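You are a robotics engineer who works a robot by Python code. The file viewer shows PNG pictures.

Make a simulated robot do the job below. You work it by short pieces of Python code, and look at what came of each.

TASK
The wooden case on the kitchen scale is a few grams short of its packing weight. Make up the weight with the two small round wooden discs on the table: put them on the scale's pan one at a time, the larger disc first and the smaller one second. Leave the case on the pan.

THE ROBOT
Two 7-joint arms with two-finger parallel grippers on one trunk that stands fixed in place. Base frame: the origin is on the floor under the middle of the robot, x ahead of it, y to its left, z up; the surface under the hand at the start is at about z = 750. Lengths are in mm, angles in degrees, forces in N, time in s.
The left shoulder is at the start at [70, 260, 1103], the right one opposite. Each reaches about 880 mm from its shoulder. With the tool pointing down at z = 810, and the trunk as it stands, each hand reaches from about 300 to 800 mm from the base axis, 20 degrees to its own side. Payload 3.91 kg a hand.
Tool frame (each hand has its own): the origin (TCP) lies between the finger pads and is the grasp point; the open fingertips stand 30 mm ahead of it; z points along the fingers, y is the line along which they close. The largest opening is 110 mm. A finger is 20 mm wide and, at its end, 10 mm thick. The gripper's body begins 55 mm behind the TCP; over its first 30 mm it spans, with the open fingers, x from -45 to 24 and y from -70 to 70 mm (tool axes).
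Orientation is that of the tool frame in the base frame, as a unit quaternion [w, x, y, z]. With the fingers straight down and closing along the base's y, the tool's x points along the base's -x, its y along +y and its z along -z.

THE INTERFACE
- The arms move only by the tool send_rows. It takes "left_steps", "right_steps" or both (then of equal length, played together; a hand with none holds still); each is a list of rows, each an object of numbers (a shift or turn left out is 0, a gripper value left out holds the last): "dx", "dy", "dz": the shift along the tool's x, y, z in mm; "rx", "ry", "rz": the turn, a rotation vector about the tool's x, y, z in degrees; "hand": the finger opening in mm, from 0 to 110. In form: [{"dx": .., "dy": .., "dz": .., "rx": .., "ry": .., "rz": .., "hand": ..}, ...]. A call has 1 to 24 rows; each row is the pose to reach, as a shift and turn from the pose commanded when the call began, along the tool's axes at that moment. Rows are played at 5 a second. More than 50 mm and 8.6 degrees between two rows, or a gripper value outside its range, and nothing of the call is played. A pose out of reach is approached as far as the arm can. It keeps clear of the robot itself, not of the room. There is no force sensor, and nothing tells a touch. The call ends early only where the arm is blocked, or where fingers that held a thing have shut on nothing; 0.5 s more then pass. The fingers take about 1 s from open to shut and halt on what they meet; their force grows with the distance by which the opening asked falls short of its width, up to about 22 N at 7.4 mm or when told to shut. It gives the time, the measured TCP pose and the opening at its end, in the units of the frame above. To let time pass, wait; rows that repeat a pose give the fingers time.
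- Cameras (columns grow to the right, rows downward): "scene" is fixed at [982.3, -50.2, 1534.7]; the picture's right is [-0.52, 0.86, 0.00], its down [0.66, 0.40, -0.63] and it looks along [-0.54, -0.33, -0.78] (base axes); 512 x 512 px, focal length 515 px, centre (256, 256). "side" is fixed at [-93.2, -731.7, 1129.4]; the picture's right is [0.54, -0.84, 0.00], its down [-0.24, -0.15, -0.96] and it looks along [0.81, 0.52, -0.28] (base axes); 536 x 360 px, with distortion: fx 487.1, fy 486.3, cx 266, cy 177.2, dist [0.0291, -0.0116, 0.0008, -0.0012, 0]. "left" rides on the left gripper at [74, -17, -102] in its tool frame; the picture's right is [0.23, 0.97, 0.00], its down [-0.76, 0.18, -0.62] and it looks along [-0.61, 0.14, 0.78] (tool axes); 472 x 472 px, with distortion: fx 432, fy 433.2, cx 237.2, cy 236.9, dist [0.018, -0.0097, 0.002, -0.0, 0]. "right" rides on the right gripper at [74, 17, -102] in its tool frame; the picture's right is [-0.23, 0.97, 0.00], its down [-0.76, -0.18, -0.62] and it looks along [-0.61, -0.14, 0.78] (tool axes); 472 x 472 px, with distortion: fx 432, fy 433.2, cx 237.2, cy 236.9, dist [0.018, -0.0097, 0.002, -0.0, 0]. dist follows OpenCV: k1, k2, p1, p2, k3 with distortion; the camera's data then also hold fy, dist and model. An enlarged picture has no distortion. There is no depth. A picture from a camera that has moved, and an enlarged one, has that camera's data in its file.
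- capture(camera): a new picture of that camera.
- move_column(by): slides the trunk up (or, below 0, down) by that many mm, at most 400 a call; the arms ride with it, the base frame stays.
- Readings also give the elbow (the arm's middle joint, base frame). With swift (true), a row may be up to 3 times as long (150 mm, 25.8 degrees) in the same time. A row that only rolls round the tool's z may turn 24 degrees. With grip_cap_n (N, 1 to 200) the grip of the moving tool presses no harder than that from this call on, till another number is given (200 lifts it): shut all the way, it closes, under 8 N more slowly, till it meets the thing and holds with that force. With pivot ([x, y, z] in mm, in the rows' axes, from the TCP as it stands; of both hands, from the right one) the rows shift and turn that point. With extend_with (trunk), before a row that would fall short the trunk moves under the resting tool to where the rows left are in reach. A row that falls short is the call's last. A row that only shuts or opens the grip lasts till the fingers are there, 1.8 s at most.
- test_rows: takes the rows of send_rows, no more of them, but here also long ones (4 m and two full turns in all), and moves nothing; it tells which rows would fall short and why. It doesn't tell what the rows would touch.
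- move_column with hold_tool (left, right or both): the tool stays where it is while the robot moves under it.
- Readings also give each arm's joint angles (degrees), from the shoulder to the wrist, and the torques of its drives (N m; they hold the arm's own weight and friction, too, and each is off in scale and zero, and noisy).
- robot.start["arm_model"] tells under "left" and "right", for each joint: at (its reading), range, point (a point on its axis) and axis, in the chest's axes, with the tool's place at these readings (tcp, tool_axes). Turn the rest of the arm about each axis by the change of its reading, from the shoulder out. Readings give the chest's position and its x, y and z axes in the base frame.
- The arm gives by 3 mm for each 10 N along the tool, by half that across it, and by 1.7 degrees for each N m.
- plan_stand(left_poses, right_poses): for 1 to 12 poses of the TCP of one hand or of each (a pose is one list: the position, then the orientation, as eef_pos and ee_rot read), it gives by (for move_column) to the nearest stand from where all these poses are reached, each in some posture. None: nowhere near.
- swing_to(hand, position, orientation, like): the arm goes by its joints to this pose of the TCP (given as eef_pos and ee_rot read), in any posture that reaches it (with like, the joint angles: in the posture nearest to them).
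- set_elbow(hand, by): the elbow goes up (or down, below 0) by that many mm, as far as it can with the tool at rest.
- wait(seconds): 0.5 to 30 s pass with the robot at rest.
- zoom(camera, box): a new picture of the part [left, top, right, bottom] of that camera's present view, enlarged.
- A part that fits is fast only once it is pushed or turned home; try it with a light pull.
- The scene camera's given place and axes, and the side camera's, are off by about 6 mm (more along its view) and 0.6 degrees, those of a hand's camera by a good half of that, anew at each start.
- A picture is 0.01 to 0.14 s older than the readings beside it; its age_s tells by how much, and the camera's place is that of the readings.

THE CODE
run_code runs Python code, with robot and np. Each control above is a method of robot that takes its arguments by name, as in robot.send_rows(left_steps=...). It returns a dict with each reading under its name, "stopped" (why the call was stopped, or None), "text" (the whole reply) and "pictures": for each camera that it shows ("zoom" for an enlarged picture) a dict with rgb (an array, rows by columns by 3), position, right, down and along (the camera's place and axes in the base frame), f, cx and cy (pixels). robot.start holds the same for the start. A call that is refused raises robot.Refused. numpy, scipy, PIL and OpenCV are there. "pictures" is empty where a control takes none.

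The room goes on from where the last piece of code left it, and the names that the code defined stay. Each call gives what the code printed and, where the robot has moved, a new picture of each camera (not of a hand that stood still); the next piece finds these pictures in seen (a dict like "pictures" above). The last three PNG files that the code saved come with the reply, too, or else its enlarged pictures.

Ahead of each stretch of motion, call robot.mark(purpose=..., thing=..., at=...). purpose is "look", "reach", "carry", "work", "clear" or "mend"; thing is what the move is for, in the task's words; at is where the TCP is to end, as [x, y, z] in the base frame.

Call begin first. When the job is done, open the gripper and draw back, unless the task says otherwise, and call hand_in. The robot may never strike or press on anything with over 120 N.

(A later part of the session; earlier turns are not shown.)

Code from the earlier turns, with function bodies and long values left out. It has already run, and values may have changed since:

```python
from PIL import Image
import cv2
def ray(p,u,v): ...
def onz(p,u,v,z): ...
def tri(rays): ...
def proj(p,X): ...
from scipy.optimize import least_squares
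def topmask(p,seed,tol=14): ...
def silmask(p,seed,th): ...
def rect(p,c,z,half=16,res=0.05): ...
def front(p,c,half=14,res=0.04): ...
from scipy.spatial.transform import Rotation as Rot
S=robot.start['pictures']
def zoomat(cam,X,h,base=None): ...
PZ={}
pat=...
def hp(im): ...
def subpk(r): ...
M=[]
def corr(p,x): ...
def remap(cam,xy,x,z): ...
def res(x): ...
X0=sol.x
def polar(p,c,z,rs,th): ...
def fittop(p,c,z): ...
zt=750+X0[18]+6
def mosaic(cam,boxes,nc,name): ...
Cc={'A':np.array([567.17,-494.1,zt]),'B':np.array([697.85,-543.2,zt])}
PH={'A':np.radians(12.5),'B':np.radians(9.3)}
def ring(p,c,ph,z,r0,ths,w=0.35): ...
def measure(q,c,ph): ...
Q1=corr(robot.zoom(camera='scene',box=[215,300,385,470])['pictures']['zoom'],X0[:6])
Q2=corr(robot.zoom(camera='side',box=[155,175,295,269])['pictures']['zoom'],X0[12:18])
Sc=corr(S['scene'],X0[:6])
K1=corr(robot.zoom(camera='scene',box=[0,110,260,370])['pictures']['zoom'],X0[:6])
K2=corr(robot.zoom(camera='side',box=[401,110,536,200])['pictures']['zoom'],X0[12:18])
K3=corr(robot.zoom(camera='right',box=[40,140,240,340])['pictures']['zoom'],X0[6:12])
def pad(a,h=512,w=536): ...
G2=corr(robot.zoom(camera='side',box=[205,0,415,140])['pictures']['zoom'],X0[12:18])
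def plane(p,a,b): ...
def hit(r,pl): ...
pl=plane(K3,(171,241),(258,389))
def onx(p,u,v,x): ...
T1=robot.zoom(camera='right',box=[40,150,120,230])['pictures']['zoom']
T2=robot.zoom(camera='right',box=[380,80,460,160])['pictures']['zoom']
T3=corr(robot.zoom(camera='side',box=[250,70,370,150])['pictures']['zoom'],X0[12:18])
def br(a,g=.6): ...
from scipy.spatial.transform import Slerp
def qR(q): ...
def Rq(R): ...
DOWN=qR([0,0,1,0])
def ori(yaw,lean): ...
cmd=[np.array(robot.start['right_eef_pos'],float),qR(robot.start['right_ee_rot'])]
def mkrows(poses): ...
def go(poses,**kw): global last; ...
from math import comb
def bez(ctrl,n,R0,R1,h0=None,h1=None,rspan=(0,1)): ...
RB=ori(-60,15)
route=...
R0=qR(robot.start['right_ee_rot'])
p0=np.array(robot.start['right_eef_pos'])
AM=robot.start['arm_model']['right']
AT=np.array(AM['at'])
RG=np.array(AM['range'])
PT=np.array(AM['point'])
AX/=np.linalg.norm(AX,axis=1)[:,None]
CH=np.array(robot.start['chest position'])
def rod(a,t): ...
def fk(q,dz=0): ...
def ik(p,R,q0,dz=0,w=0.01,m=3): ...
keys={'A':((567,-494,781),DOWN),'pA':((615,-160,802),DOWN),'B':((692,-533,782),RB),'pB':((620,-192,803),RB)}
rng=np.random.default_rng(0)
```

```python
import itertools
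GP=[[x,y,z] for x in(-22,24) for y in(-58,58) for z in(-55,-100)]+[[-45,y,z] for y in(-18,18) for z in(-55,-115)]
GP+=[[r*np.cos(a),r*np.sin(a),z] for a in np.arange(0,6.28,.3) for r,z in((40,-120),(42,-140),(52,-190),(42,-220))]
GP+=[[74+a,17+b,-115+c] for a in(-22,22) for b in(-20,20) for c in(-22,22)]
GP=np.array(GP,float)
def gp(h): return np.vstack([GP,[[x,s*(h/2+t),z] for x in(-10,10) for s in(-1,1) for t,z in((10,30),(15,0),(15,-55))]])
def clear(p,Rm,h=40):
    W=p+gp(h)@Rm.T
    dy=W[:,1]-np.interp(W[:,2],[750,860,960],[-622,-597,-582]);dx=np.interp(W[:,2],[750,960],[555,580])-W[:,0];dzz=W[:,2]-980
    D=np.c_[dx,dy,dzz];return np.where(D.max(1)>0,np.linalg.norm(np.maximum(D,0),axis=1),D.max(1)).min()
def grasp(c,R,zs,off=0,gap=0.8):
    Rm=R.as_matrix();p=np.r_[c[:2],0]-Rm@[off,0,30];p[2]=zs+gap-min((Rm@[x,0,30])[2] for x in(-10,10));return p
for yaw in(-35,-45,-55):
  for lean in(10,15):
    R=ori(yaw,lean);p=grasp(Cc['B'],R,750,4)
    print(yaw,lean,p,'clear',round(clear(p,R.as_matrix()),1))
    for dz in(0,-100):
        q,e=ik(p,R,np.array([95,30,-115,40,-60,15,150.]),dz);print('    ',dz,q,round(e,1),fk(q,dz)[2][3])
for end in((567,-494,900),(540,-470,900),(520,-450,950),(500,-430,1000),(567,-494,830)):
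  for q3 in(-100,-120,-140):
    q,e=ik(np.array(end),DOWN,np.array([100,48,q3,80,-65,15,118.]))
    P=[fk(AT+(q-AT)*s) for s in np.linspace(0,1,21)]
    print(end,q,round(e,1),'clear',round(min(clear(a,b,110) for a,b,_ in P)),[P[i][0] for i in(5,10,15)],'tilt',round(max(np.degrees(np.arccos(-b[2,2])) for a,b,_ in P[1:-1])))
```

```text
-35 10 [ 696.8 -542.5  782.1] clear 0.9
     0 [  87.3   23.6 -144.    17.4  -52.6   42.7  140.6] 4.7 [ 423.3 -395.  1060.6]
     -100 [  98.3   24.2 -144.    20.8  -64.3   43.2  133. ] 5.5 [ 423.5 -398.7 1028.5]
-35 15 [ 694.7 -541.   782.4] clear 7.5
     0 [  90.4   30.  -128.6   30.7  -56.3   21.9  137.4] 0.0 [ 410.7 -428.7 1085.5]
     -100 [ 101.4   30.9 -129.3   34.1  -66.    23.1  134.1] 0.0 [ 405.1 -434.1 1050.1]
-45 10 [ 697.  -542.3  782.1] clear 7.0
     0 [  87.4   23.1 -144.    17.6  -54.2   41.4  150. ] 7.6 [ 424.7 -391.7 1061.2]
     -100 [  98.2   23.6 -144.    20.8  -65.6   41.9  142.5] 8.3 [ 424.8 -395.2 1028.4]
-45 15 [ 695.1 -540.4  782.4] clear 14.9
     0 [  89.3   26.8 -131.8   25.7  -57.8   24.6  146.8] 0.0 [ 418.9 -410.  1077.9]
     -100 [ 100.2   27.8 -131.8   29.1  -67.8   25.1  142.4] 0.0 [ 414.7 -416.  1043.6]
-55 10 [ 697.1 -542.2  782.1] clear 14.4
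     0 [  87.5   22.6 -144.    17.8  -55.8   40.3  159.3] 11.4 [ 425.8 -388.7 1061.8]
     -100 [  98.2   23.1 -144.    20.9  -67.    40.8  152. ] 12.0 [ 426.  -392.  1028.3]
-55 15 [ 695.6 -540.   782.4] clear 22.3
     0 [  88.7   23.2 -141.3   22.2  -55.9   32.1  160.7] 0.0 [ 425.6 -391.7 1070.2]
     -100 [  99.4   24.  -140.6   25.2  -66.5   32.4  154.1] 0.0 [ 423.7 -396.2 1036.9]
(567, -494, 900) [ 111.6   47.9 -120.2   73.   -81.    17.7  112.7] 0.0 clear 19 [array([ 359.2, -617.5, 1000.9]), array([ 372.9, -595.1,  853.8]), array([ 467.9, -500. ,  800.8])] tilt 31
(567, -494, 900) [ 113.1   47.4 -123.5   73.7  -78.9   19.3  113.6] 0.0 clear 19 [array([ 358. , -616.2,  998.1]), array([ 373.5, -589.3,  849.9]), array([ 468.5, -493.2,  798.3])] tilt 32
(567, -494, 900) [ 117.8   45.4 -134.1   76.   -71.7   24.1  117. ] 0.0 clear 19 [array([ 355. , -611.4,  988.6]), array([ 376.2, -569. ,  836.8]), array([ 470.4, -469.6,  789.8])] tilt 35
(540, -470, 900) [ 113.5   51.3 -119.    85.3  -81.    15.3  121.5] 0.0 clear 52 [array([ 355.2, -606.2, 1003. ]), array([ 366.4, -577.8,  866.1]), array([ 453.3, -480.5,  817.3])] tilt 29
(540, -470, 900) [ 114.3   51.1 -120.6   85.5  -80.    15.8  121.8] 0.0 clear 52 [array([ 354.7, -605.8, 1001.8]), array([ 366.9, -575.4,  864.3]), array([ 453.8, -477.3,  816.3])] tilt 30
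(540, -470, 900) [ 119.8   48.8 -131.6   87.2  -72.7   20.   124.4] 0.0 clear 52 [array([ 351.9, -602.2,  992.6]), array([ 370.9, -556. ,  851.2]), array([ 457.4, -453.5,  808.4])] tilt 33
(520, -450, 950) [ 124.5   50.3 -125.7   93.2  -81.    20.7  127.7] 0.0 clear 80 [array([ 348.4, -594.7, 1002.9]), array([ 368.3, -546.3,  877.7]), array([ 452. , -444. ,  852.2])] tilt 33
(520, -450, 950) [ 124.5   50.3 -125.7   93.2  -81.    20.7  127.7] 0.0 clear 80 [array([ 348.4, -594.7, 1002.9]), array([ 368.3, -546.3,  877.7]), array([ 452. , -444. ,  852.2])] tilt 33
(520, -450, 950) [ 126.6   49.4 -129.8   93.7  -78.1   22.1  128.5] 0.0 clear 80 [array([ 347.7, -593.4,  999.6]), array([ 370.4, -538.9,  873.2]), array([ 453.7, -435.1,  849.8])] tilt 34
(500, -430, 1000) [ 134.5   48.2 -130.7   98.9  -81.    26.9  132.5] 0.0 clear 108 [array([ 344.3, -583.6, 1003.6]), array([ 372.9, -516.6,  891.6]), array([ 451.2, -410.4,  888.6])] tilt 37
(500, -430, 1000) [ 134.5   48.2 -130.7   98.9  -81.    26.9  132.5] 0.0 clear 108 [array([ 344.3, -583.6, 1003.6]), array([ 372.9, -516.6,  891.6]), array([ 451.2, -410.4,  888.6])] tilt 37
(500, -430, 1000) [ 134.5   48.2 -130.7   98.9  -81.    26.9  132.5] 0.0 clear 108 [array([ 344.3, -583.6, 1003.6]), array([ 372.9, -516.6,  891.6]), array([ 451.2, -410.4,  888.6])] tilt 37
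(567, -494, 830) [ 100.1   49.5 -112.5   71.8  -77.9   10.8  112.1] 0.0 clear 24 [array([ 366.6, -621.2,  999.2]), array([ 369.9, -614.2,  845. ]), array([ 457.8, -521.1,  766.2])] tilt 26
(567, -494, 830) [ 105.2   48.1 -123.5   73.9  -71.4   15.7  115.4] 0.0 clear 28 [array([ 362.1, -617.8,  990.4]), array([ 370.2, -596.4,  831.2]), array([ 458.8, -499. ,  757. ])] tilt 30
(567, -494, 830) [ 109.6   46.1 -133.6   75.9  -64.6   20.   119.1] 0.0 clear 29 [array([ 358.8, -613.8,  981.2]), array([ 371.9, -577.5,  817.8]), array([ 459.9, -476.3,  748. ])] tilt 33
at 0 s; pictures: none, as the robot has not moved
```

```python
from scipy.optimize import minimize
pre=np.array([567,-494,825.])
def ev(q):
    P=[fk(AT+(q-AT)*s) for s in np.linspace(0,1,15)];X=np.array([a for a,_,_ in P])
    L=np.linalg.norm(np.diff(X,axis=0),axis=1).sum()+np.linalg.norm(X[-1]-pre)
    Rs=[Rot.from_matrix(b) for _,b,_ in P]+[DOWN]
    A=sum(np.degrees((Rs[i].inv()*Rs[i+1]).magnitude()) for i in range(len(Rs)-1))
    return X,L,A,np.degrees((Rs[-2].inv()*DOWN).magnitude()),P
res_=[]
for end in itertools.product((440,470,500,530),(-440,-470,-500),(870,890,910)):
    for tilt in(0,8,16):
        R=DOWN*Rot.from_euler('y',-tilt,degrees=True)
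        q,e=ik(np.array(end),R,np.array([80,60,-80,95,-80,5,120.]))
        if e>.5: continue
        X,L,A,te,P=ev(q)
        res_.append((round(L+2*A),end,tilt,q,round(X[-1,2]-X[:,2].min()),round(min(clear(a,b,110) for a,b,_ in P)),round(A)))
for r in sorted(res_,key=lambda r:r[0]):
    if r[4]<48: print(r)
```

```text
(739, (470, -500, 870), 16, array([ 93.3,  75.4, -88.5, 111.3, -81. ,  -6.9, 125.3]), 14, 86, 77)
(739, (500, -500, 870), 16, array([ 91.8,  71.4, -87. , 104.6, -81. ,  -6.9, 122.5]), 19, 60, 79)
(747, (440, -500, 870), 16, array([ 95.5,  79.4, -90.8, 117.5, -81. ,  -6.8, 127.7]), 10, 114, 75)
(748, (530, -500, 870), 16, array([ 90.8,  67.3, -85.8,  97.4, -81. ,  -7. , 119.3]), 24, 39, 82)
(756, (470, -470, 870), 16, array([ 95.4,  72.8, -91.3, 115.5, -81. ,  -7.7, 132.2]), 18, 102, 80)
(756, (500, -470, 870), 16, array([ 93.6,  69. , -89.4, 108.7, -81. ,  -7.7, 129.1]), 22, 81, 82)
(764, (530, -470, 870), 16, array([ 92.3,  65.2, -87.8, 101.5, -81. ,  -7.6, 125.6]), 27, 63, 84)
(765, (440, -470, 870), 16, array([ 98.1,  76.4, -94. , 121.9, -81. ,  -7.7, 134.9]), 15, 127, 79)
(765, (500, -500, 890), 16, array([100.5,  71.1, -94.6, 105.1, -81. ,  -4.2, 123.7]), 28, 60, 83)
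(767, (470, -500, 890), 16, array([104. ,  75. , -98. , 111.8, -81. ,  -4.1, 126.4]), 24, 87, 82)
(774, (530, -500, 890), 16, array([ 98.2,  67.1, -92.3,  97.9, -81. ,  -4.3, 120.4]), 34, 38, 86)
(777, (500, -470, 890), 16, array([101.3,  68.8, -95.7, 109.2, -81. ,  -4.9, 130.2]), 32, 80, 86)
(778, (470, -470, 890), 16, array([104.6,  72.4, -98.8, 116. , -81. ,  -4.8, 133.3]), 28, 101, 84)
(782, (440, -500, 890), 16, array([ 109.8,   78.8, -103.5,  118. ,  -81. ,   -3.9,  128.8]), 21, 115, 82)
(783, (470, -440, 870), 16, array([ 97.3,  69.6, -93.8, 119.2, -81. ,  -8.5, 139.1]), 22, 124, 83)
(785, (500, -440, 870), 16, array([ 95.2,  66.2, -91.6, 112.4, -81. ,  -8.3, 135.6]), 27, 104, 85)
(785, (500, -500, 870), 8, array([ 104.6,   66.1, -104.7,   98.5,  -81. ,    1.4,  122.3]), 37, 63, 84)
(786, (470, -500, 870), 8, array([ 107.7,   70. , -107.6,  105.7,  -81. ,    0.9,  125.3]), 31, 89, 81)
(787, (530, -470, 890), 16, array([ 99. ,  65. , -93.4, 102. , -81. ,  -4.9, 126.7]), 38, 61, 88)
(789, (440, -470, 890), 16, array([ 109.3,   75.9, -103.3,  122.4,  -81. ,   -4.7,  136. ]), 24, 127, 84)
(790, (440, -440, 870), 16, array([100. ,  72.9, -96.6, 125.7, -81. ,  -8.6, 142.2]), 19, 144, 82)
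(791, (470, -470, 870), 8, array([ 106.9,   67.7, -106.6,  109.8,  -81. ,    0.4,  131.7]), 32, 105, 83)
(792, (500, -470, 870), 8, array([ 104.2,   64. , -104.2,  102.7,  -81. ,    0.8,  128.4]), 37, 81, 85)
(793, (500, -500, 910), 16, array([ 108.7,   70.6, -101.7,  105.3,  -81. ,   -1.5,  124.6]), 40, 60, 87)
(795, (530, -440, 870), 16, array([ 93.6,  62.7, -89.8, 105.1, -81. ,  -8.3, 131.8]), 32, 90, 87)
(795, (530, -500, 870), 8, array([ 102.3,   61.9, -102.8,   90.8,  -81. ,    1.9,  118.8]), 44, 39, 86)
(796, (440, -500, 870), 8, array([ 112.2,   73.7, -111.8,  112.3,  -81. ,    0.6,  127.9]), 26, 118, 80)
(797, (470, -500, 910), 16, array([ 113.9,   74.3, -106.5,  112. ,  -81. ,   -1.3,  127.3]), 36, 88, 87)
(798, (440, -470, 870), 8, array([ 110.5,   71.2, -109.9,  116.5,  -81. ,    0. ,  134.6]), 27, 130, 82)
(799, (470, -440, 890), 16, array([105. ,  69.2, -99.6, 119.7, -81. ,  -5.5, 140.1]), 31, 122, 87)
(801, (500, -440, 890), 16, array([102. ,  65.9, -96.8, 112.9, -81. ,  -5.5, 136.6]), 36, 103, 88)
(802, (470, -470, 910), 16, array([ 113. ,   71.7, -105.6,  116.3,  -81. ,   -2. ,  134.1]), 38, 102, 88)
(802, (500, -470, 910), 16, array([ 108.6,   68.2, -101.6,  109.5,  -81. ,   -2.1,  131. ]), 42, 79, 89)
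(803, (530, -470, 870), 8, array([ 102.1,   60.1, -102.4,   95. ,  -81. ,    1.3,  124.8]), 44, 63, 88)
(804, (530, -500, 910), 16, array([105.2,  66.7, -98.4,  98.1, -81. ,  -1.6, 121.3]), 46, 37, 89)
(806, (440, -440, 890), 16, array([ 108.9,   72.4, -103.2,  126.3,  -81. ,   -5.5,  143.3]), 28, 144, 86)
(807, (470, -500, 890), 8, array([ 115.1,   69.2, -113.7,  106.1,  -81. ,    3.7,  126. ]), 42, 90, 85)
(807, (500, -500, 890), 8, array([ 111. ,   65.4, -110.1,   99. ,  -81. ,    4.1,  123. ]), 47, 63, 87)
(808, (470, -440, 870), 8, array([ 106. ,   64.9, -105.6,  113.5,  -81. ,   -0.2,  138.1]), 33, 124, 85)
(809, (470, -470, 890), 8, array([ 113.6,   67. , -111.8,  110.3,  -81. ,    3.1,  132.4]), 41, 104, 86)
(811, (440, -440, 870), 8, array([ 108.9,   68.2, -108.2,  120.3,  -81. ,   -0.5,  141.4]), 29, 147, 83)
(811, (500, -470, 890), 8, array([ 110.2,   63.4, -108.9,  103.1,  -81. ,    3.5,  129.1]), 47, 81, 88)
(812, (500, -440, 870), 8, array([ 103.8,   61.5, -103.7,  106.3,  -81. ,    0.3,  134.5]), 39, 104, 87)
(813, (530, -440, 890), 16, array([ 99.7,  62.4, -94.6, 105.6, -81. ,  -5.5, 132.9]), 41, 88, 90)
(815, (440, -470, 910), 16, array([ 119.2,   75.1, -111.3,  122.7,  -81. ,   -1.7,  136.8]), 35, 127, 88)
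(816, (440, -500, 910), 16, array([ 122. ,   77.8, -114.1,  118.3,  -81. ,   -1. ,  129.7]), 34, 117, 88)
(817, (440, -470, 890), 8, array([ 118.2,   70.4, -115.8,  117. ,  -81. ,    2.9,  135.3]), 37, 130, 85)
(818, (440, -500, 890), 8, array([ 120.8,   72.7, -118.9,  112.7,  -81. ,    3.4,  128.6]), 38, 119, 85)
(819, (470, -440, 910), 16, array([ 112.2,   68.6, -104.8,  120. ,  -81. ,   -2.6,  140.9]), 40, 121, 91)
(821, (500, -440, 910), 16, array([ 108.4,   65.4, -101.6,  113.1,  -81. ,   -2.7,  137.4]), 45, 102, 92)
(822, (470, -440, 890), 8, array([ 112.1,   64.3, -109.9,  113.9,  -81. ,    2.7,  138.8]), 42, 123, 88)
(822, (470, -470, 870), 0, array([ 112.7,   61.8, -116.9,  103.6,  -81. ,    8.6,  130. ]), 45, 103, 85)
(823, (470, -500, 870), 0, array([ 114.2,   63.6, -119.3,   99.5,  -81. ,    9.1,  123.8]), 47, 89, 84)
(825, (440, -440, 890), 8, array([ 115.7,   67.5, -112.9,  120.7,  -81. ,    2.4,  142.1]), 37, 147, 87)
(825, (440, -440, 910), 16, array([ 117. ,   71.7, -109.1,  126.5,  -81. ,   -2.3,  144.1]), 37, 144, 90)
(825, (440, -470, 870), 0, array([ 116. ,   65.4, -119.5,  110.7,  -81. ,    7.8,  133.2]), 39, 128, 83)
(826, (530, -440, 870), 8, array([ 101.9,   57.8, -102.1,   98.6,  -81. ,    0.8,  130.6]), 45, 89, 90)
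(828, (440, -500, 870), 0, array([ 118.3,   67.4, -122.7,  106.5,  -81. ,    8.3,  126.8]), 41, 114, 83)
(828, (500, -440, 890), 8, array([ 109.3,   60.9, -107.7,  106.7,  -81. ,    3. ,  135.2]), 47, 103, 90)
(832, (440, -440, 870), 0, array([ 113.6,   63. , -116.4,  114.4,  -81. ,    7.5,  139.5]), 38, 145, 84)
(833, (470, -440, 870), 0, array([ 111.1,   59.6, -114.6,  107.2,  -81. ,    8.2,  136. ]), 44, 122, 87)
(838, (440, -470, 910), 8, array([ 125.1,   69.3, -120.9,  117.2,  -81. ,    5.8,  135.8]), 47, 131, 89)
(843, (440, -440, 910), 8, array([ 121.9,   66.6, -117.1,  120.9,  -81. ,    5.4,  142.5]), 46, 147, 90)
(846, (440, -440, 890), 0, array([ 119.1,   62.2, -120. ,  114.8,  -81. ,   10.3,  139.9]), 46, 145, 87)
at 0 s; pictures: none, as the robot has not moved
```

```python
Rs=DOWN*Rot.from_euler('y',-14,degrees=True);ps=np.array([490,-480,872.])
qs,e=ik(ps,Rs,np.array([90,65,-90,105,-78,0,126.]),m=5);X,L,A,te,P=ev(qs);print(qs,e,X[::2])
robot.mark(purpose='reach',thing='larger disc',at=[567,-494,781])
last=robot.swing_to(hand='right',position=list(ps),orientation=Rq(Rs),like=list(map(float,qs)))
print(last['text'])
cmd[0]=ps;cmd[1]=Rs
```

```text
[101.8  69.8 -99.8 108.6 -79.   -4.4 128.4] 0.0012057973373288677 [[ 438.7 -457.1 1056.9]
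 [ 392.1 -551.9 1054.8]
 [ 351.4 -603.9 1011.1]
 [ 338.9 -611.9  946.4]
 [ 358.  -585.5  887.1]
 [ 397.7 -542.   851.7]
 [ 444.6 -501.3  846.5]
 [ 490.  -480.   872. ]]
time: 4.8
left_eef_pos: [527.7, -9.9, 968.8]
left_ee_rot: [0.0, 0.001, 1.0, 0.0]
left_finger_gap: 110.3
left_joint angles: [128.8, -8.7, -129.4, 86.1, -46.0, 41.0, -172.5]
left_joint torques: [21.55, 5.98, 4.42, -4.38, 0.05, 0.14, 0.06]
left_elbow: [372.8, 178.4, 1320.8]
right_eef_pos: [489.4, -479.9, 870.9]
right_ee_rot: [0.123, 0.001, 0.992, -0.001]
right_finger_gap: 110.1
right_joint angles: [105.8, 69.3, -105.6, 108.7, -76.6, -3.9, 128.8]
right_joint torques: [9.82, -3.39, 8.99, -0.3, 0.33, -0.03, 0.05]
right_elbow: [227.9, -605.9, 1140.6]
trunk travel left (down, up): [-613.0, 327.0]
chest position: [1.1, -0.3, 1102.4]
chest axes: [[1.0, 0.0, -0.0002], [0.0, 1.0, 0.0003], [0.0002, -0.0003, 1.0]]
at 5 s; pictures: scene, right, side
```

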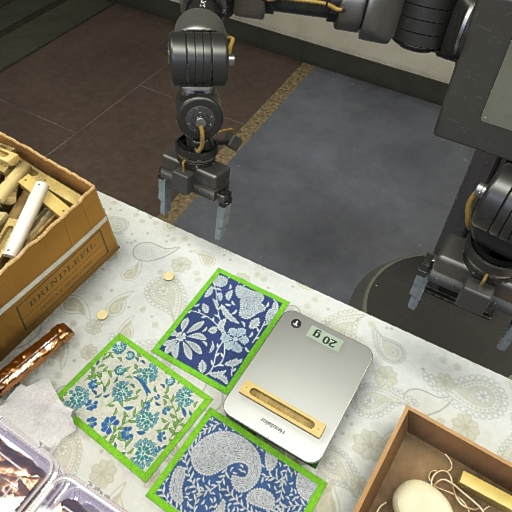

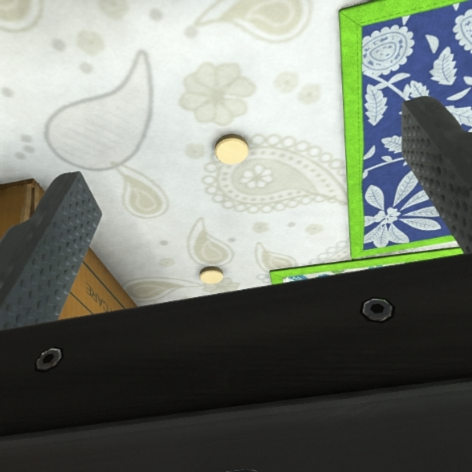

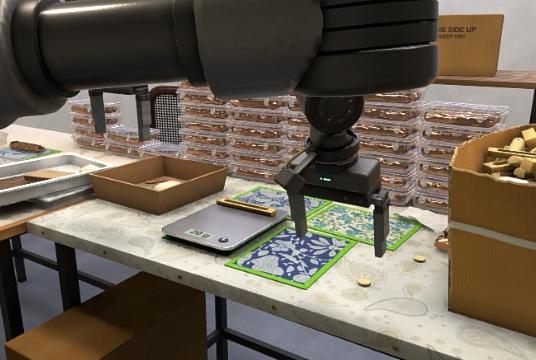

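```python
np.set_printoptions(precision=2)
ZT=750+X0[18]
FW=[np.r_[remap('scene',d['scene'],X0[:6],ZT),ZT] for d in M]
FT=[hp(rect(corr(PZ[i,'scene'],X0[:6]),w,ZT,half=30,res=.25))[120-h:120+h,120-h:120+h] for (i,u,v,h),w in zip(pat,FW)]
def camR(p): return Rot.from_matrix(np.array([p['right'],p['down'],p['along']]).T)
def view(r,base):
    ob=[]
    for k,(w,T) in enumerate(zip(FW,FT)):
        u,v=proj(base['right'],w)
        h_=min(90,u-1,v-1,471-u,471-v)
        if h_<35: continue
        p=zoomat('right',w,h_,base);h=T.shape[0]//2
        I=hp(rect(p,w,ZT,half=30,res=.25))[120-h-40:120+h+40,120-h-40:120+h+40]
        s=subpk(cv2.matchTemplate(I,T,cv2.TM_CCOEFF_NORMED))
        if s and s[2]>.85:
            x=w-np.array([s[1]-40,s[0]-40,0])*.25;d=camR(p).inv().apply(x-p['position']);ob.append((k,d[:2]/d[2]))
    return dict(p=np.array(r['right_eef_pos']),R=qR(r['right_ee_rot']),cp=base['right']['position'],cR=camR(base['right']),ob=ob)
def nd(p,x): d=camR(p).inv().apply(x-p['position']);return d[:2]/d[2]
V=[dict(p=p0,R=R0,cp=S['right']['position'],cR=camR(S['right']),ob=[(k,nd(S['right'],np.r_[d['right'],750])) for k,d in enumerate(M) if 'right' in d])]
V.append(view(last,seen));print(len(V[1]['ob']))
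def pnp(v):
    def f(x):
        d=(Rot.from_rotvec(np.radians(x[3:]))*v['cR']).inv().apply(np.array([FW[k] for k,_ in v['ob']])-v['cp']-x[:3])
        return (d[:,:2]/d[:,2:]-np.array([o for _,o in v['ob']])).ravel()/2e-4
    s=least_squares(f,np.zeros(6),loss='soft_l1');return s.x,np.abs(s.fun).mean()
x1,e=pnp(V[1]);print('pnp',x1,e,pnp(V[0]))
for k in 'AB':
    o=[measure(corr(zoomat('right',Cc[k]+[dx,-dx,0],h,seen),x1),Cc[k],PH[k]) for h,dx in((28,0),(32,2),(36,-3),(39,1),(42,-1))]
    print(k,['%.3f'%a for a in np.mean(o,0)],np.std(o,0))
TIP=[([10,-55.05,30],T1,(237,121)),([-10,-55.05,30],T1,(369,382)),([10,55.05,30],T2,(130,124))]
CT=R0.inv()*camR(S['right']);CP=np.array([74,17,-102.]);CP=R0.inv().apply(S['right']['position']-p0);print(CP)
def he(x,usetip=True):
    # x: camera shift(3), turn(3) in camera axes; map shift(3), turn(3), scale
    r=[];c0=np.array([570,-495,ZT]);Rw=Rot.from_rotvec(np.radians(x[9:12]));Rc=Rot.from_rotvec(np.radians(x[3:6]))
    for j,v in enumerate(V):
        e=x[13+6*j:19+6*j]
        W=Rw.apply(np.array([FW[k] for k,_ in v['ob']])-c0)*(1+x[12]/100)+c0+x[6:9]
        d=(Rot.from_rotvec(np.radians(e[3:]))*v['cR']*Rc).inv().apply(W-v['cp']-e[:3]-v['cR'].apply(x[:3]))
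        r+=list(((d[:,:2]/d[:,2:]-np.array([o for _,o in v['ob']]))*d[:,2:]).ravel()/.08)+list(e/[.25,.25,.25,.06,.06,.06])
    if usetip:
        for X,T,(u,v) in TIP:
            d=(CT*Rc).inv().apply(X-CP-CT.apply(x[:3]));r+=list((d[:2]/d[2]-[(u-T['cx'])/T['f'],(v-T['cy'])/T['f']])*d[2]/.3)
    return np.r_[r,x[:13]/[2,2,3,.25,.25,.25,4,4,4,.1,.1,.3,.6]]
def solve_he(usetip=True):
    s=least_squares(he,np.zeros(13+6*len(V)),args=(usetip,));sd=np.sqrt(np.diag(np.linalg.inv(s.jac.T@s.jac)));x=s.x
    c0=np.array([570,-495,ZT]);tw=lambda X:Rot.from_rotvec(np.radians(x[9:12])).apply(np.array(X)-c0)*(1+x[12]/100)+c0+x[6:9]
    print('he',x[:13],'\n sd',sd[:13],'cost',round(s.cost,1),'A',tw(Cc['A']),'B',tw(Cc['B']));return x,tw
solve_he(False);XH,tw=solve_he()
RB=ori(-55,18);pB=grasp(Cc['B'],RB,750,5);ppB=grasp([625,-202],RB,771.3,5);print(pB,clear(pB,RB.as_matrix()))
RP=ori(-15,18);ppB=grasp([625,-202],RP,771.3,5)
route=[((567,-494,815),DOWN,40),((567,-494,781),DOWN,40),((590,-330,860),DOWN,40),((615,-160,802),DOWN,40),((640,-330,860),ori(-15,9),40),(pB+[-7,10,35],RB,40),(pB,RB,40),((650,-380,850),ori(-35,18),40),(ppB,RP,40)]
print(robot.test_rows(right_steps=mkrows(route))['text'])
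Image.fromarray(seen['right']['rgb']).save('r.png')
```

```text
14
pnp [ 1.53 -0.35  2.59  0.05  0.12 -0.02] 0.4596864647241441 (array([ 0.91,  0.68,  1.69, -0.13,  0.13, -0.05]), np.float64(0.35586226988925496))
A ['18.407', '18.391', '20.417', '1.033'] [0.01 0.01 0.01 0.  ]
B ['18.413', '18.377', '20.397', '1.045'] [0.01 0.02 0.01 0.01]
[  73.41   16.1  -102.45]
he [ 0.17  0.2   1.86  0.14 -0.07  0.04  0.15 -0.07 -3.53  0.05  0.02 -0.04  0.04] 
 sd [1.79 1.61 1.95 0.09 0.12 0.14 1.77 1.87 1.68 0.08 0.08 0.17 0.28] cost 11.8 A [ 567.32 -494.18  751.87] B [ 698.02 -543.38  751.78]
he [ 0.18  2.    0.23  0.18 -0.03 -0.07 -0.15  0.06 -1.1   0.02  0.07  0.06 -0.03] 
 sd [0.35 0.31 0.47 0.09 0.11 0.11 0.57 0.44 0.77 0.08 0.08 0.13 0.2 ] cost 14.7 A [ 567.03 -494.04  754.29] B [ 697.72 -542.98  754.11]
[ 695.26 -539.5   782.42] 25.21226419417792
every row is in reach
at 5 s; pictures: scene, side, r.png
```

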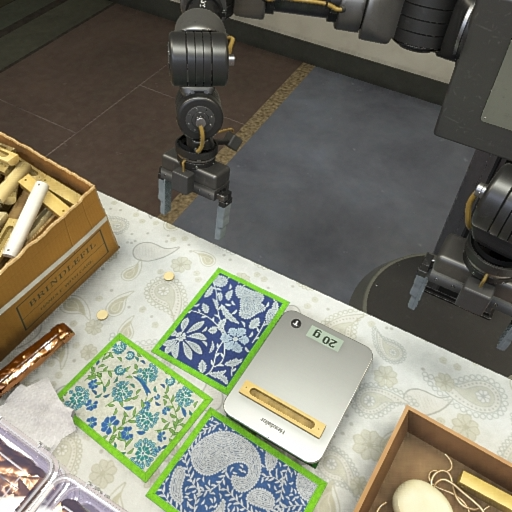

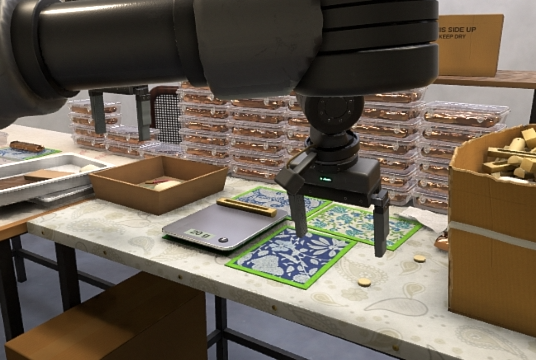

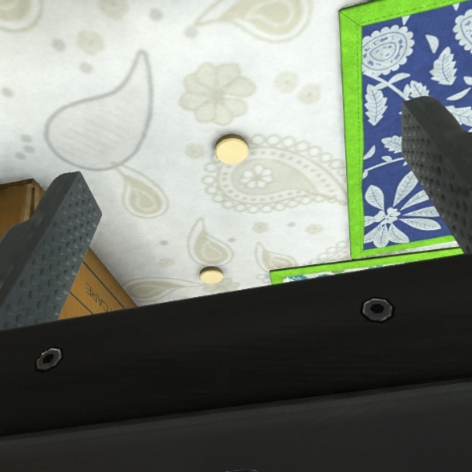

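```python
robot.mark(purpose='reach',thing='larger disc',at=[567,-494,780])
path=bez([cmd[0],(545,-490,860),(567,-494,835),(567.3,-494,795)],8,cmd[1],DOWN,110,38)
go(path);
```

```text
stopped None t 6.9 pos [567.4, -493.9, 794.5] cmd [ 567.3 -494.   795. ] rot err [-0.11  0.34  0.11] gap 37.8 
 q [97.4, 48.5, -116.0, 70.9, -72.3, 11.4, 113.1] tau [14.41, -0.98, 7.75, -1.21, 0.13, 0.07, 0.04] elbow [342.1, -522.8, 1123.3]
at 7 s; pictures: scene, right, side
```

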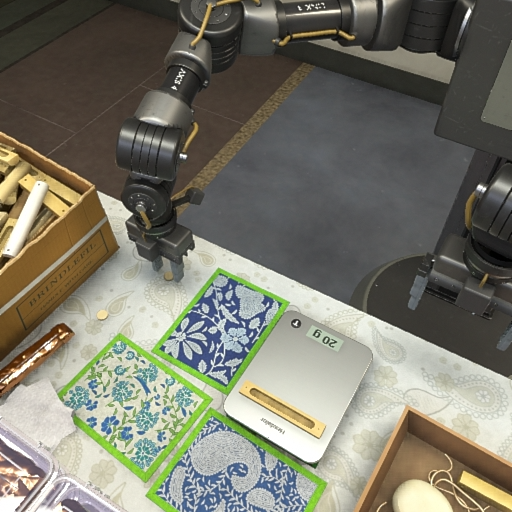

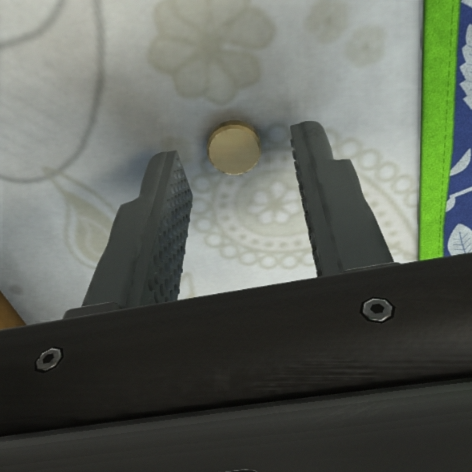

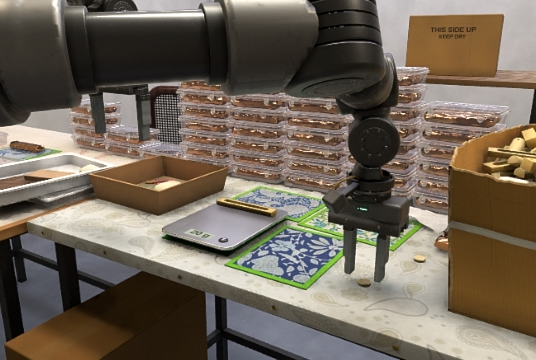

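```python
V.append(view(last,seen));print(len(V[-1]['ob']));x2,e=pnp(V[-1]);print(x2,e)
def tips(r):
    p=np.array(r['right_eef_pos']);R=qR(r['right_ee_rot']);g=r['right_finger_gap']/2
    return [p+R.apply([x,y,30]) for y in(-g,g) for x in(10,-10)]
def show(c,r,xr=None,name='o.png',hs=(22,80,30),extra=()):
    global U
    U=[corr(zoomat('scene',c,hs[0]),X0[:6]),corr(zoomat('right',c,hs[1],seen),xr if xr is not None else np.zeros(6)),corr(zoomat('side',c,hs[2]),X0[12:18])]
    o=[]
    for p in U:
        im=br(p['rgb'],.75).copy()
        for X in list(tips(r))+list(extra):
            u,v=proj(p,X);cv2.circle(im,(int(round(u)),int(round(v))),2,(255,0,0),-1)
        print([proj(p,X).round(0) for X in tips(r)])
        o.append(pad(im))
    Image.fromarray(np.hstack(o)).save(name)
show([567,-494,762],last,x2)
XH,tw=solve_he()
```

```text
4
[ 2.23 -0.56  3.44  0.08  0.32 -0.07] 0.7252662677618938
[array([203., 149.]), array([127., 233.]), array([390., 245.]), array([315., 331.])]
[array([ 62., 181.]), array([112., 322.]), array([383., 111.]), array([410., 262.])]
[array([328., 208.]), array([369., 162.]), array([122., 151.]), array([167., 107.])]
he [ 0.16  2.14  0.1   0.23 -0.02 -0.07 -0.12  0.14 -1.77  0.04  0.12  0.09  0.13] 
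 sd [0.31 0.29 0.46 0.08 0.09 0.11 0.4  0.31 0.55 0.07 0.07 0.12 0.13] cost 17.1 A [ 567.06 -493.97  753.63] B [ 697.99 -542.94  753.33]
at 7 s; pictures: o.png
```

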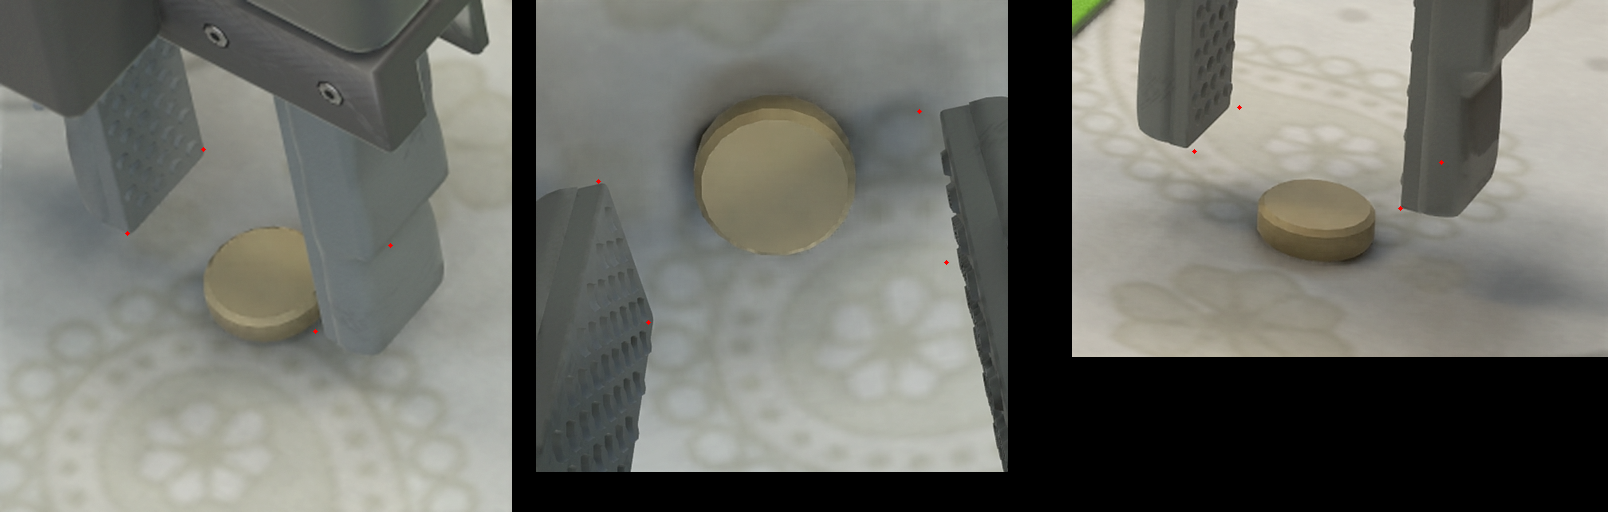

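```python
t1=tri([ray(U[0],203,150),ray(U[1],68,184),ray(U[2],330,210)]);t2=tri([ray(U[1],404,110),ray(U[2],115,147)]);t3=tri([ray(U[0],323,336),ray(U[2],160,105)]);t4=tri([ray(U[0],127,233),ray(U[1],118,322)])
print(t1,t2,t3,t4)
mid=np.mean([t[0] for t in(t1,t2,t3,t4)],0);print(mid,mid[2]-ZT)
tgt=cmd[0]+np.r_[Cc['A'][:2]-mid[:2],ZT+0.8-mid[2]];print(tgt)
assert abs(tgt[2]-780.3)<1.2 and np.linalg.norm(tgt[:2]-cmd[0][:2])<2
robot.mark(purpose='reach',thing='larger disc',at=list(map(float,tgt)))
go(bez([cmd[0],tgt],3,DOWN,DOWN)+[(tgt,DOWN,0)],grip_cap_n=10)
gA=tgt.copy()
```

```text
(array([ 557.62, -512.62,  764.27]), [np.float64(0.28090591048020075), np.float64(0.4112441678436992), np.float64(0.3513650292267802)]) (array([ 557.82, -472.94,  764.62]), [np.float64(0.3769865110321096), np.float64(0.3769865110321391)]) (array([ 577.44, -473.44,  764.44]), [np.float64(0.15955854331938585), np.float64(0.15955854331928285)]) (array([ 577.36, -512.25,  764.7 ]), [np.float64(0.24055670218367084), np.float64(0.2405567021835455)])
[ 567.56 -492.81  764.51] 15.11469731181387
[ 566.91 -495.29  780.69]
stopped None t 9.4 pos [566.0, -495.3, 780.4] cmd [ 566.91 -495.29  780.69] rot err [0.   0.23 0.11] gap 19.5 
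 q [95.6, 48.6, -115.9, 70.2, -70.7, 10.7, 112.7] tau [14.09, -0.99, 7.49, -0.9, 0.16, 0.14, 0.04] elbow [340.9, -523.8, 1115.4]
at 9 s; pictures: scene, right, side
```

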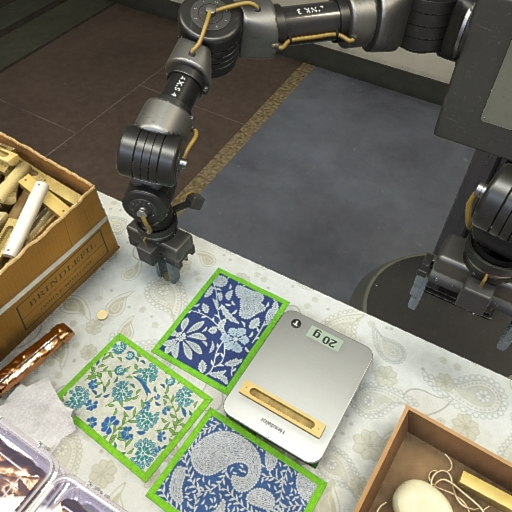

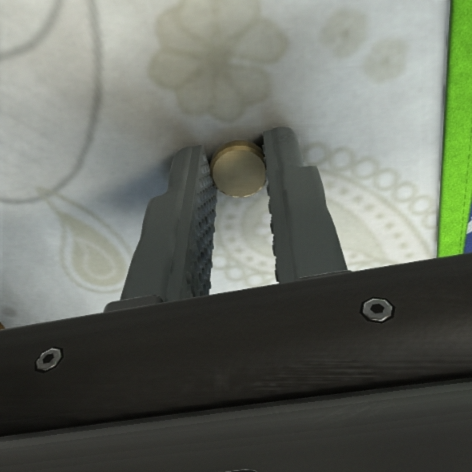

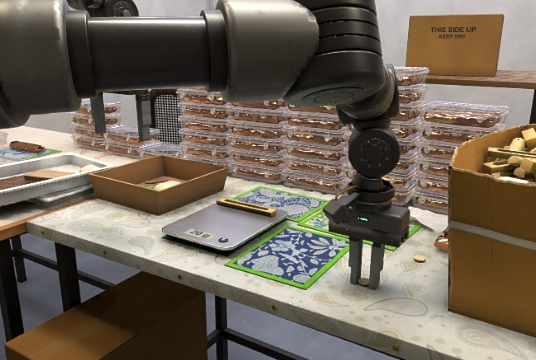

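```python
cc=[]
for z in np.arange(770.4,771.7,.1):
    c=onz(Sc,325,338,z);a=hp(rect(Q1,c,z,half=25,res=.25));b=hp(rect(Q2,c,z,half=25,res=.25))
    cc.append((np.corrcoef(a[55:145].ravel(),b[55:145].ravel())[0,1],z))
ZP=max(cc)[1];print('pan',ZP,ZP-ZT)
pA=np.array([615,-162,gA[2]+ZP-ZT+0.2])
path=bez([cmd[0],cmd[0]+[0,0,95],pA+[0,0,80],pA],15,DOWN,DOWN)
print(np.array([p for p,_,_ in path]).round(0).tolist())
t=robot.test_rows(right_steps=mkrows(path))['text'];print(t);assert 'every row' in t
robot.mark(purpose='carry',thing='larger disc',at=list(map(float,pA)))
go(path)
```

```text
pan 770.8000000000001 21.40961718622441
[[567.0, -495.0, 786.0], [568.0, -491.0, 799.0], [569.0, -477.0, 815.0], [573.0, -454.0, 830.0], [577.0, -424.0, 842.0], [582.0, -390.0, 850.0], [588.0, -352.0, 856.0], [593.0, -314.0, 858.0], [599.0, -276.0, 856.0], [604.0, -241.0, 852.0], [608.0, -209.0, 845.0], [612.0, -184.0, 834.0], [614.0, -168.0, 820.0], [615.0, -162.0, 807.0], [615.0, -162.0, 802.0]]
every row is in reach
stopped None t 12.8 pos [615.6, -162.5, 803.0] cmd [ 615.   -162.    802.29] rot err [0.   0.23 0.11] gap 19.5 
 q [97.0, 12.4, -114.5, 70.3, -70.4, 14.2, 148.8] tau [17.7, 0.73, 7.66, -1.41, 0.15, 0.06, 0.03] elbow [443.9, -313.0, 1133.6]
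at 13 s; pictures: scene, right, side
```

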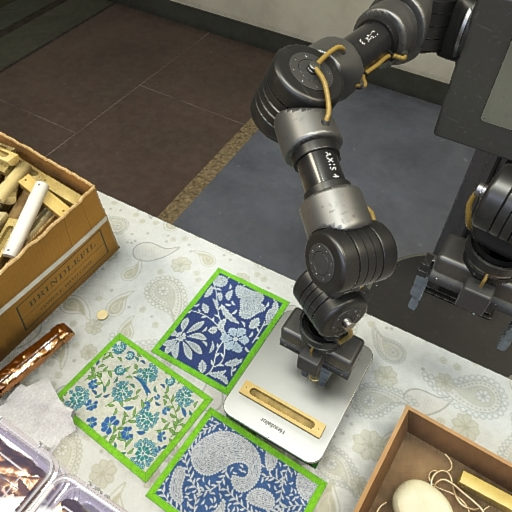

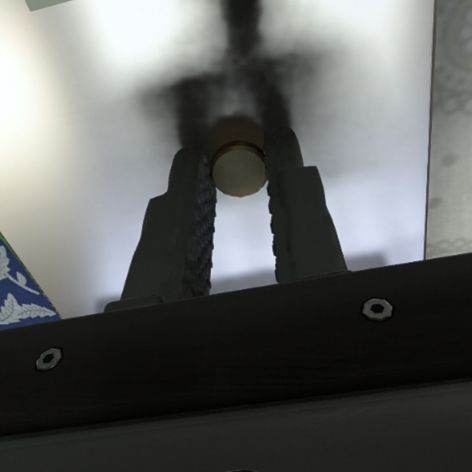

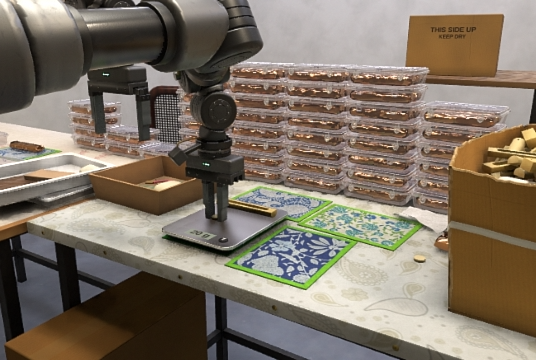

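```python
show([615,-162,774],last,x2,hs=(22,80,36))
```

```text
[array([225., 172.]), array([158., 286.]), array([351., 239.]), array([285., 355.])]
[array([130., 155.]), array([175., 298.]), array([297., 119.]), array([329., 268.])]
[array([258., 198.]), array([304., 175.]), array([200., 183.]), array([247., 161.])]
at 13 s; pictures: o.png
```

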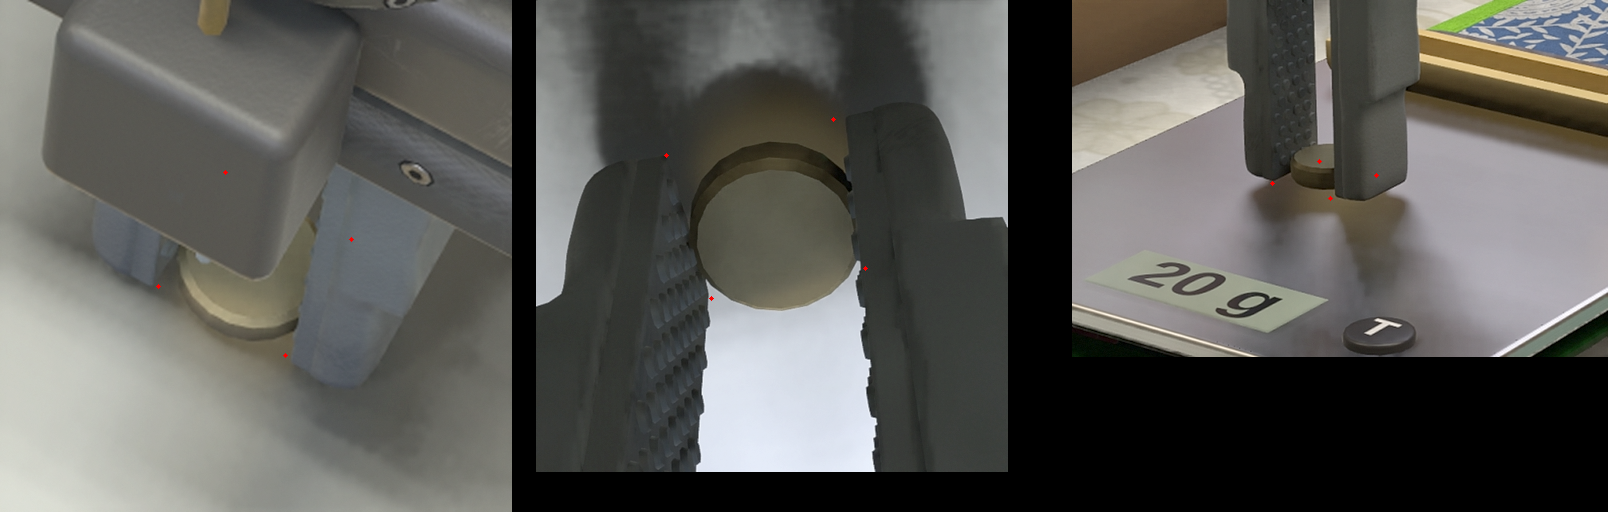

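```python
pA2=pA-[0,0,1.2]
go([(pA2,DOWN,None)])
robot.mark(purpose='clear',thing='larger disc',at=list(map(float,pA2)))
go([(pA2,DOWN,38)])
pB=grasp(Cc['B']+[-0.3,-0.9,0],RB,ZT+0.3,5);preB=pB-RB.apply([0,0,16])
path=bez([cmd[0],cmd[0]+[0,0,85],preB-RB.apply([0,0,85])+[0,15,0],preB],17,DOWN,RB,rspan=(0.08,0.85))
print([round(clear(p,R.as_matrix())) for p,R,_ in path]);print(np.array([p for p,_,_ in path]).round(0).tolist())
print([round(np.degrees((path[i][1].inv()*path[i+1][1]).magnitude()),1) for i in range(len(path)-1)])
t=robot.test_rows(right_steps=mkrows(path+[(pB,RB,None)]))['text'];print(t);assert 'every row' in t
robot.mark(purpose='reach',thing='smaller disc',at=list(map(float,pB)))
go(path);
```

```text
stopped None t 13.2 pos [616.3, -161.6, 803.1] cmd [ 615.   -162.    801.09] rot err [0.   0.23 0.11] gap 19.5 
 q [96.9, 12.4, -114.6, 70.2, -70.3, 14.1, 148.8] tau [17.36, 0.11, 7.4, -1.67, 0.15, 0.09, -0.02] elbow [442.5, -314.2, 1136.4]
stopped None t 13.9 pos [614.9, -161.3, 801.7] cmd [ 615.   -162.    801.09] rot err [-0.11  0.23  0.11] gap 37.6 
 q [96.8, 12.4, -114.5, 70.2, -70.3, 14.1, 148.8] tau [17.49, 0.23, 7.46, -1.66, 0.09, 0.17, -0.03] elbow [446.5, -315.1, 1133.1]
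[368, 364, 350, 327, 299, 267, 235, 203, 170, 139, 110, 85, 63, 44, 32, 26, 25]
[[615.0, -162.0, 805.0], [616.0, -166.0, 817.0], [618.0, -178.0, 830.0], [622.0, -199.0, 842.0], [627.0, -226.0, 851.0], [633.0, -258.0, 857.0], [640.0, -292.0, 860.0], [647.0, -328.0, 861.0], [654.0, -365.0, 860.0], [661.0, -401.0, 857.0], [668.0, -435.0, 851.0], [674.0, -466.0, 843.0], [680.0, -492.0, 833.0], [685.0, -513.0, 822.0], [689.0, -527.0, 810.0], [691.0, -534.0, 801.0], [692.0, -536.0, 797.0]]
[np.float64(0.0), np.float64(0.2), np.float64(4.3), np.float64(5.1), np.float64(5.8), np.float64(6.2), np.float64(6.5), np.float64(6.6), np.float64(6.5), np.float64(6.2), np.float64(5.8), np.float64(4.4), np.float64(0.0), np.float64(0.0), np.float64(0.0), np.float64(0.0)]
every row is in reach
stopped None t 17.7 pos [691.9, -536.2, 796.4] cmd [ 692.12 -536.35  797.33] rot err [-0.09  0.15 -0.04] gap 37.6 
 q [89.8, 28.2, -119.2, 27.7, -65.6, 10.2, 150.9] tau [17.61, 0.21, 4.39, -2.65, 0.4, -0.13, 0.03] elbow [413.8, -418.4, 1087.7]
at 18 s; pictures: scene, right, side
```

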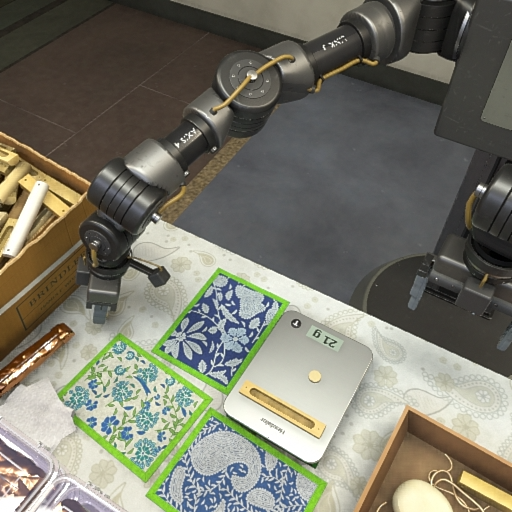

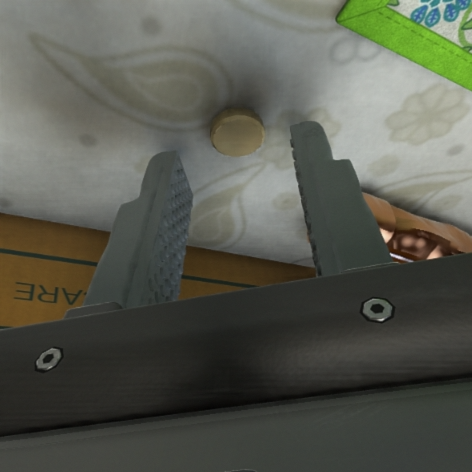

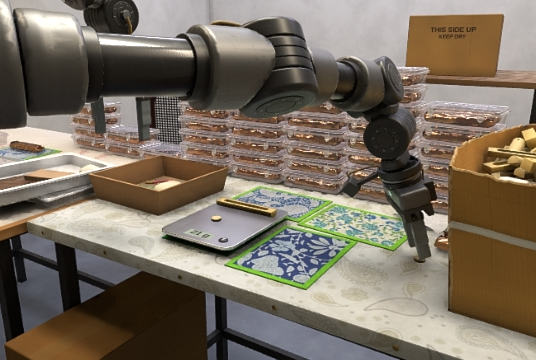

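```python
V.append(view(last,seen));print(len(V[-1]['ob']));x3,e=pnp(V[-1]);print(x3,e)
# carry the fingertip corners found at the first disc over, by way of the hand camera's pose on the cloth
def campose(v,x): return v['cp']+x[:3],Rot.from_rotvec(np.radians(x[3:]))*v['cR']
ca,Ra=campose(V[2],x2);cb,Rb=campose(V[3],x3)
TB=[cb+Rb.apply(Ra.inv().apply(t[0]-ca)) for t in(t1,t2,t3,t4)];print(TB,np.mean(TB,0),np.mean(tips(last),0))
show([698,-543,762],last,x3)
XH,tw=solve_he()
```

```text
2
[-2.6   4.15  5.79 -0.3  -0.66 -0.21] 5.348516768366451e-09
[array([ 674.29, -544.67,  767.93]), array([ 706.86, -522.  ,  768.58]), array([ 717.08, -537.56,  774.8 ]), array([ 685.17, -559.66,  774.77])] [ 695.85 -540.97  771.52] [ 697.21 -543.7   767.84]
[array([330., 126.]), array([195., 110.]), array([301., 334.]), array([163., 319.])]
[array([ 59., 215.]), array([108., 350.]), array([368., 145.]), array([395., 290.])]
[array([229., 201.]), array([331., 170.]), array([163., 117.]), array([261.,  87.])]
he [ 0.25  2.03 -0.31  0.16 -0.13  0.04  0.09 -0.44 -1.47  0.01  0.04 -0.08  0.23] 
 sd [0.29 0.28 0.42 0.08 0.08 0.1  0.29 0.28 0.46 0.07 0.06 0.1  0.11] cost 29.6 A [ 567.26 -494.53  753.94] B [ 698.18 -543.93  753.84]
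at 18 s; pictures: o.png
```

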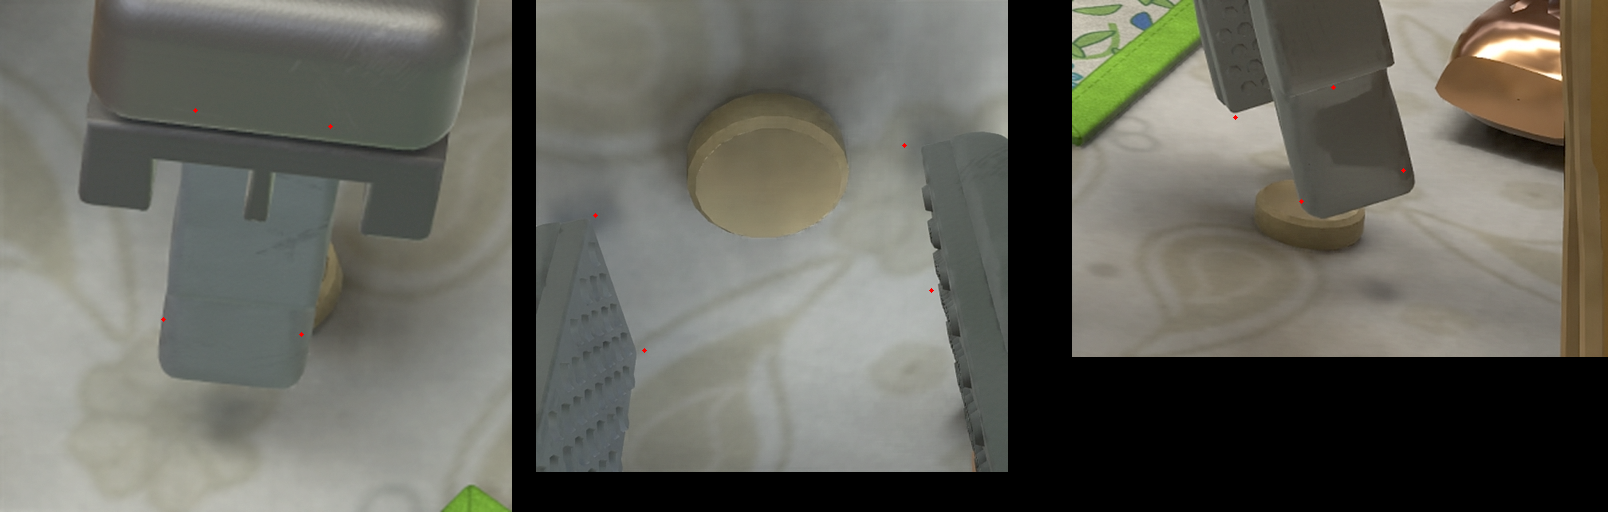

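```python
raw=zoomat('right',[698,-543,762],80,seen)
xb,e=fittop(corr(raw,x3),Cc['B'],zt);print(xb,e)
obs=[(FW[k],o) for k,o in V[3]['ob']]+[(Cc['B'],nd(corr(raw,x3),np.r_[xb[:2],zt]))]
v=V[3];r0=v['cR'].apply(np.mean([V[i]['cR'].inv().apply(x[3:]) for i,x in((0,X0[6:12]),(1,x1),(2,x2))],0))
def f(x):
    d=(Rot.from_rotvec(np.radians(x[3:]))*v['cR']).inv().apply(np.array([w for w,_ in obs])-v['cp']-x[:3])
    return np.r_[((d[:,:2]/d[:,2:]-np.array([o for _,o in obs]))*d[:,2:]).ravel()/.08,(x[3:]-r0)/.12]
s=least_squares(f,np.zeros(6));x3b=s.x;print(x3b,s.fun)
cb,Rb=campose(v,x3b)
TB=[cb+Rb.apply(Ra.inv().apply(t[0]-ca)) for t in(t1,t2,t3,t4)];print(TB,np.mean(TB,0),np.mean(tips(last),0))
print('far finger low corner',tri([ray(corr(raw,x3b),387,143),ray(U[2],160,113)]),proj(U[2],TB[1]),tips(last)[2])
```

```text
[ 698.43 -543.94    9.3     0.16] 0.06202754658057952
[-0.73  1.48  4.71  0.17  0.11 -0.04] [ 0.92  1.27 -0.88 -0.69 -0.04 -0.57  0.04  0.08  0.09]
[array([ 675.02, -546.35,  765.62]), array([ 707.53, -523.59,  766.01]), array([ 717.87, -539.17,  771.98]), array([ 686.03, -561.37,  772.19])] [ 696.61 -542.62  768.95] [ 697.21 -543.7   767.84]
far finger low corner (array([ 708.38, -523.94,  764.85]), [np.float64(0.18819285449480808), np.float64(0.18819285449500708)]) [156.78 108.89] [ 707.13 -525.11  764.8 ]
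at 18 s; pictures: 190_zoom.png
```

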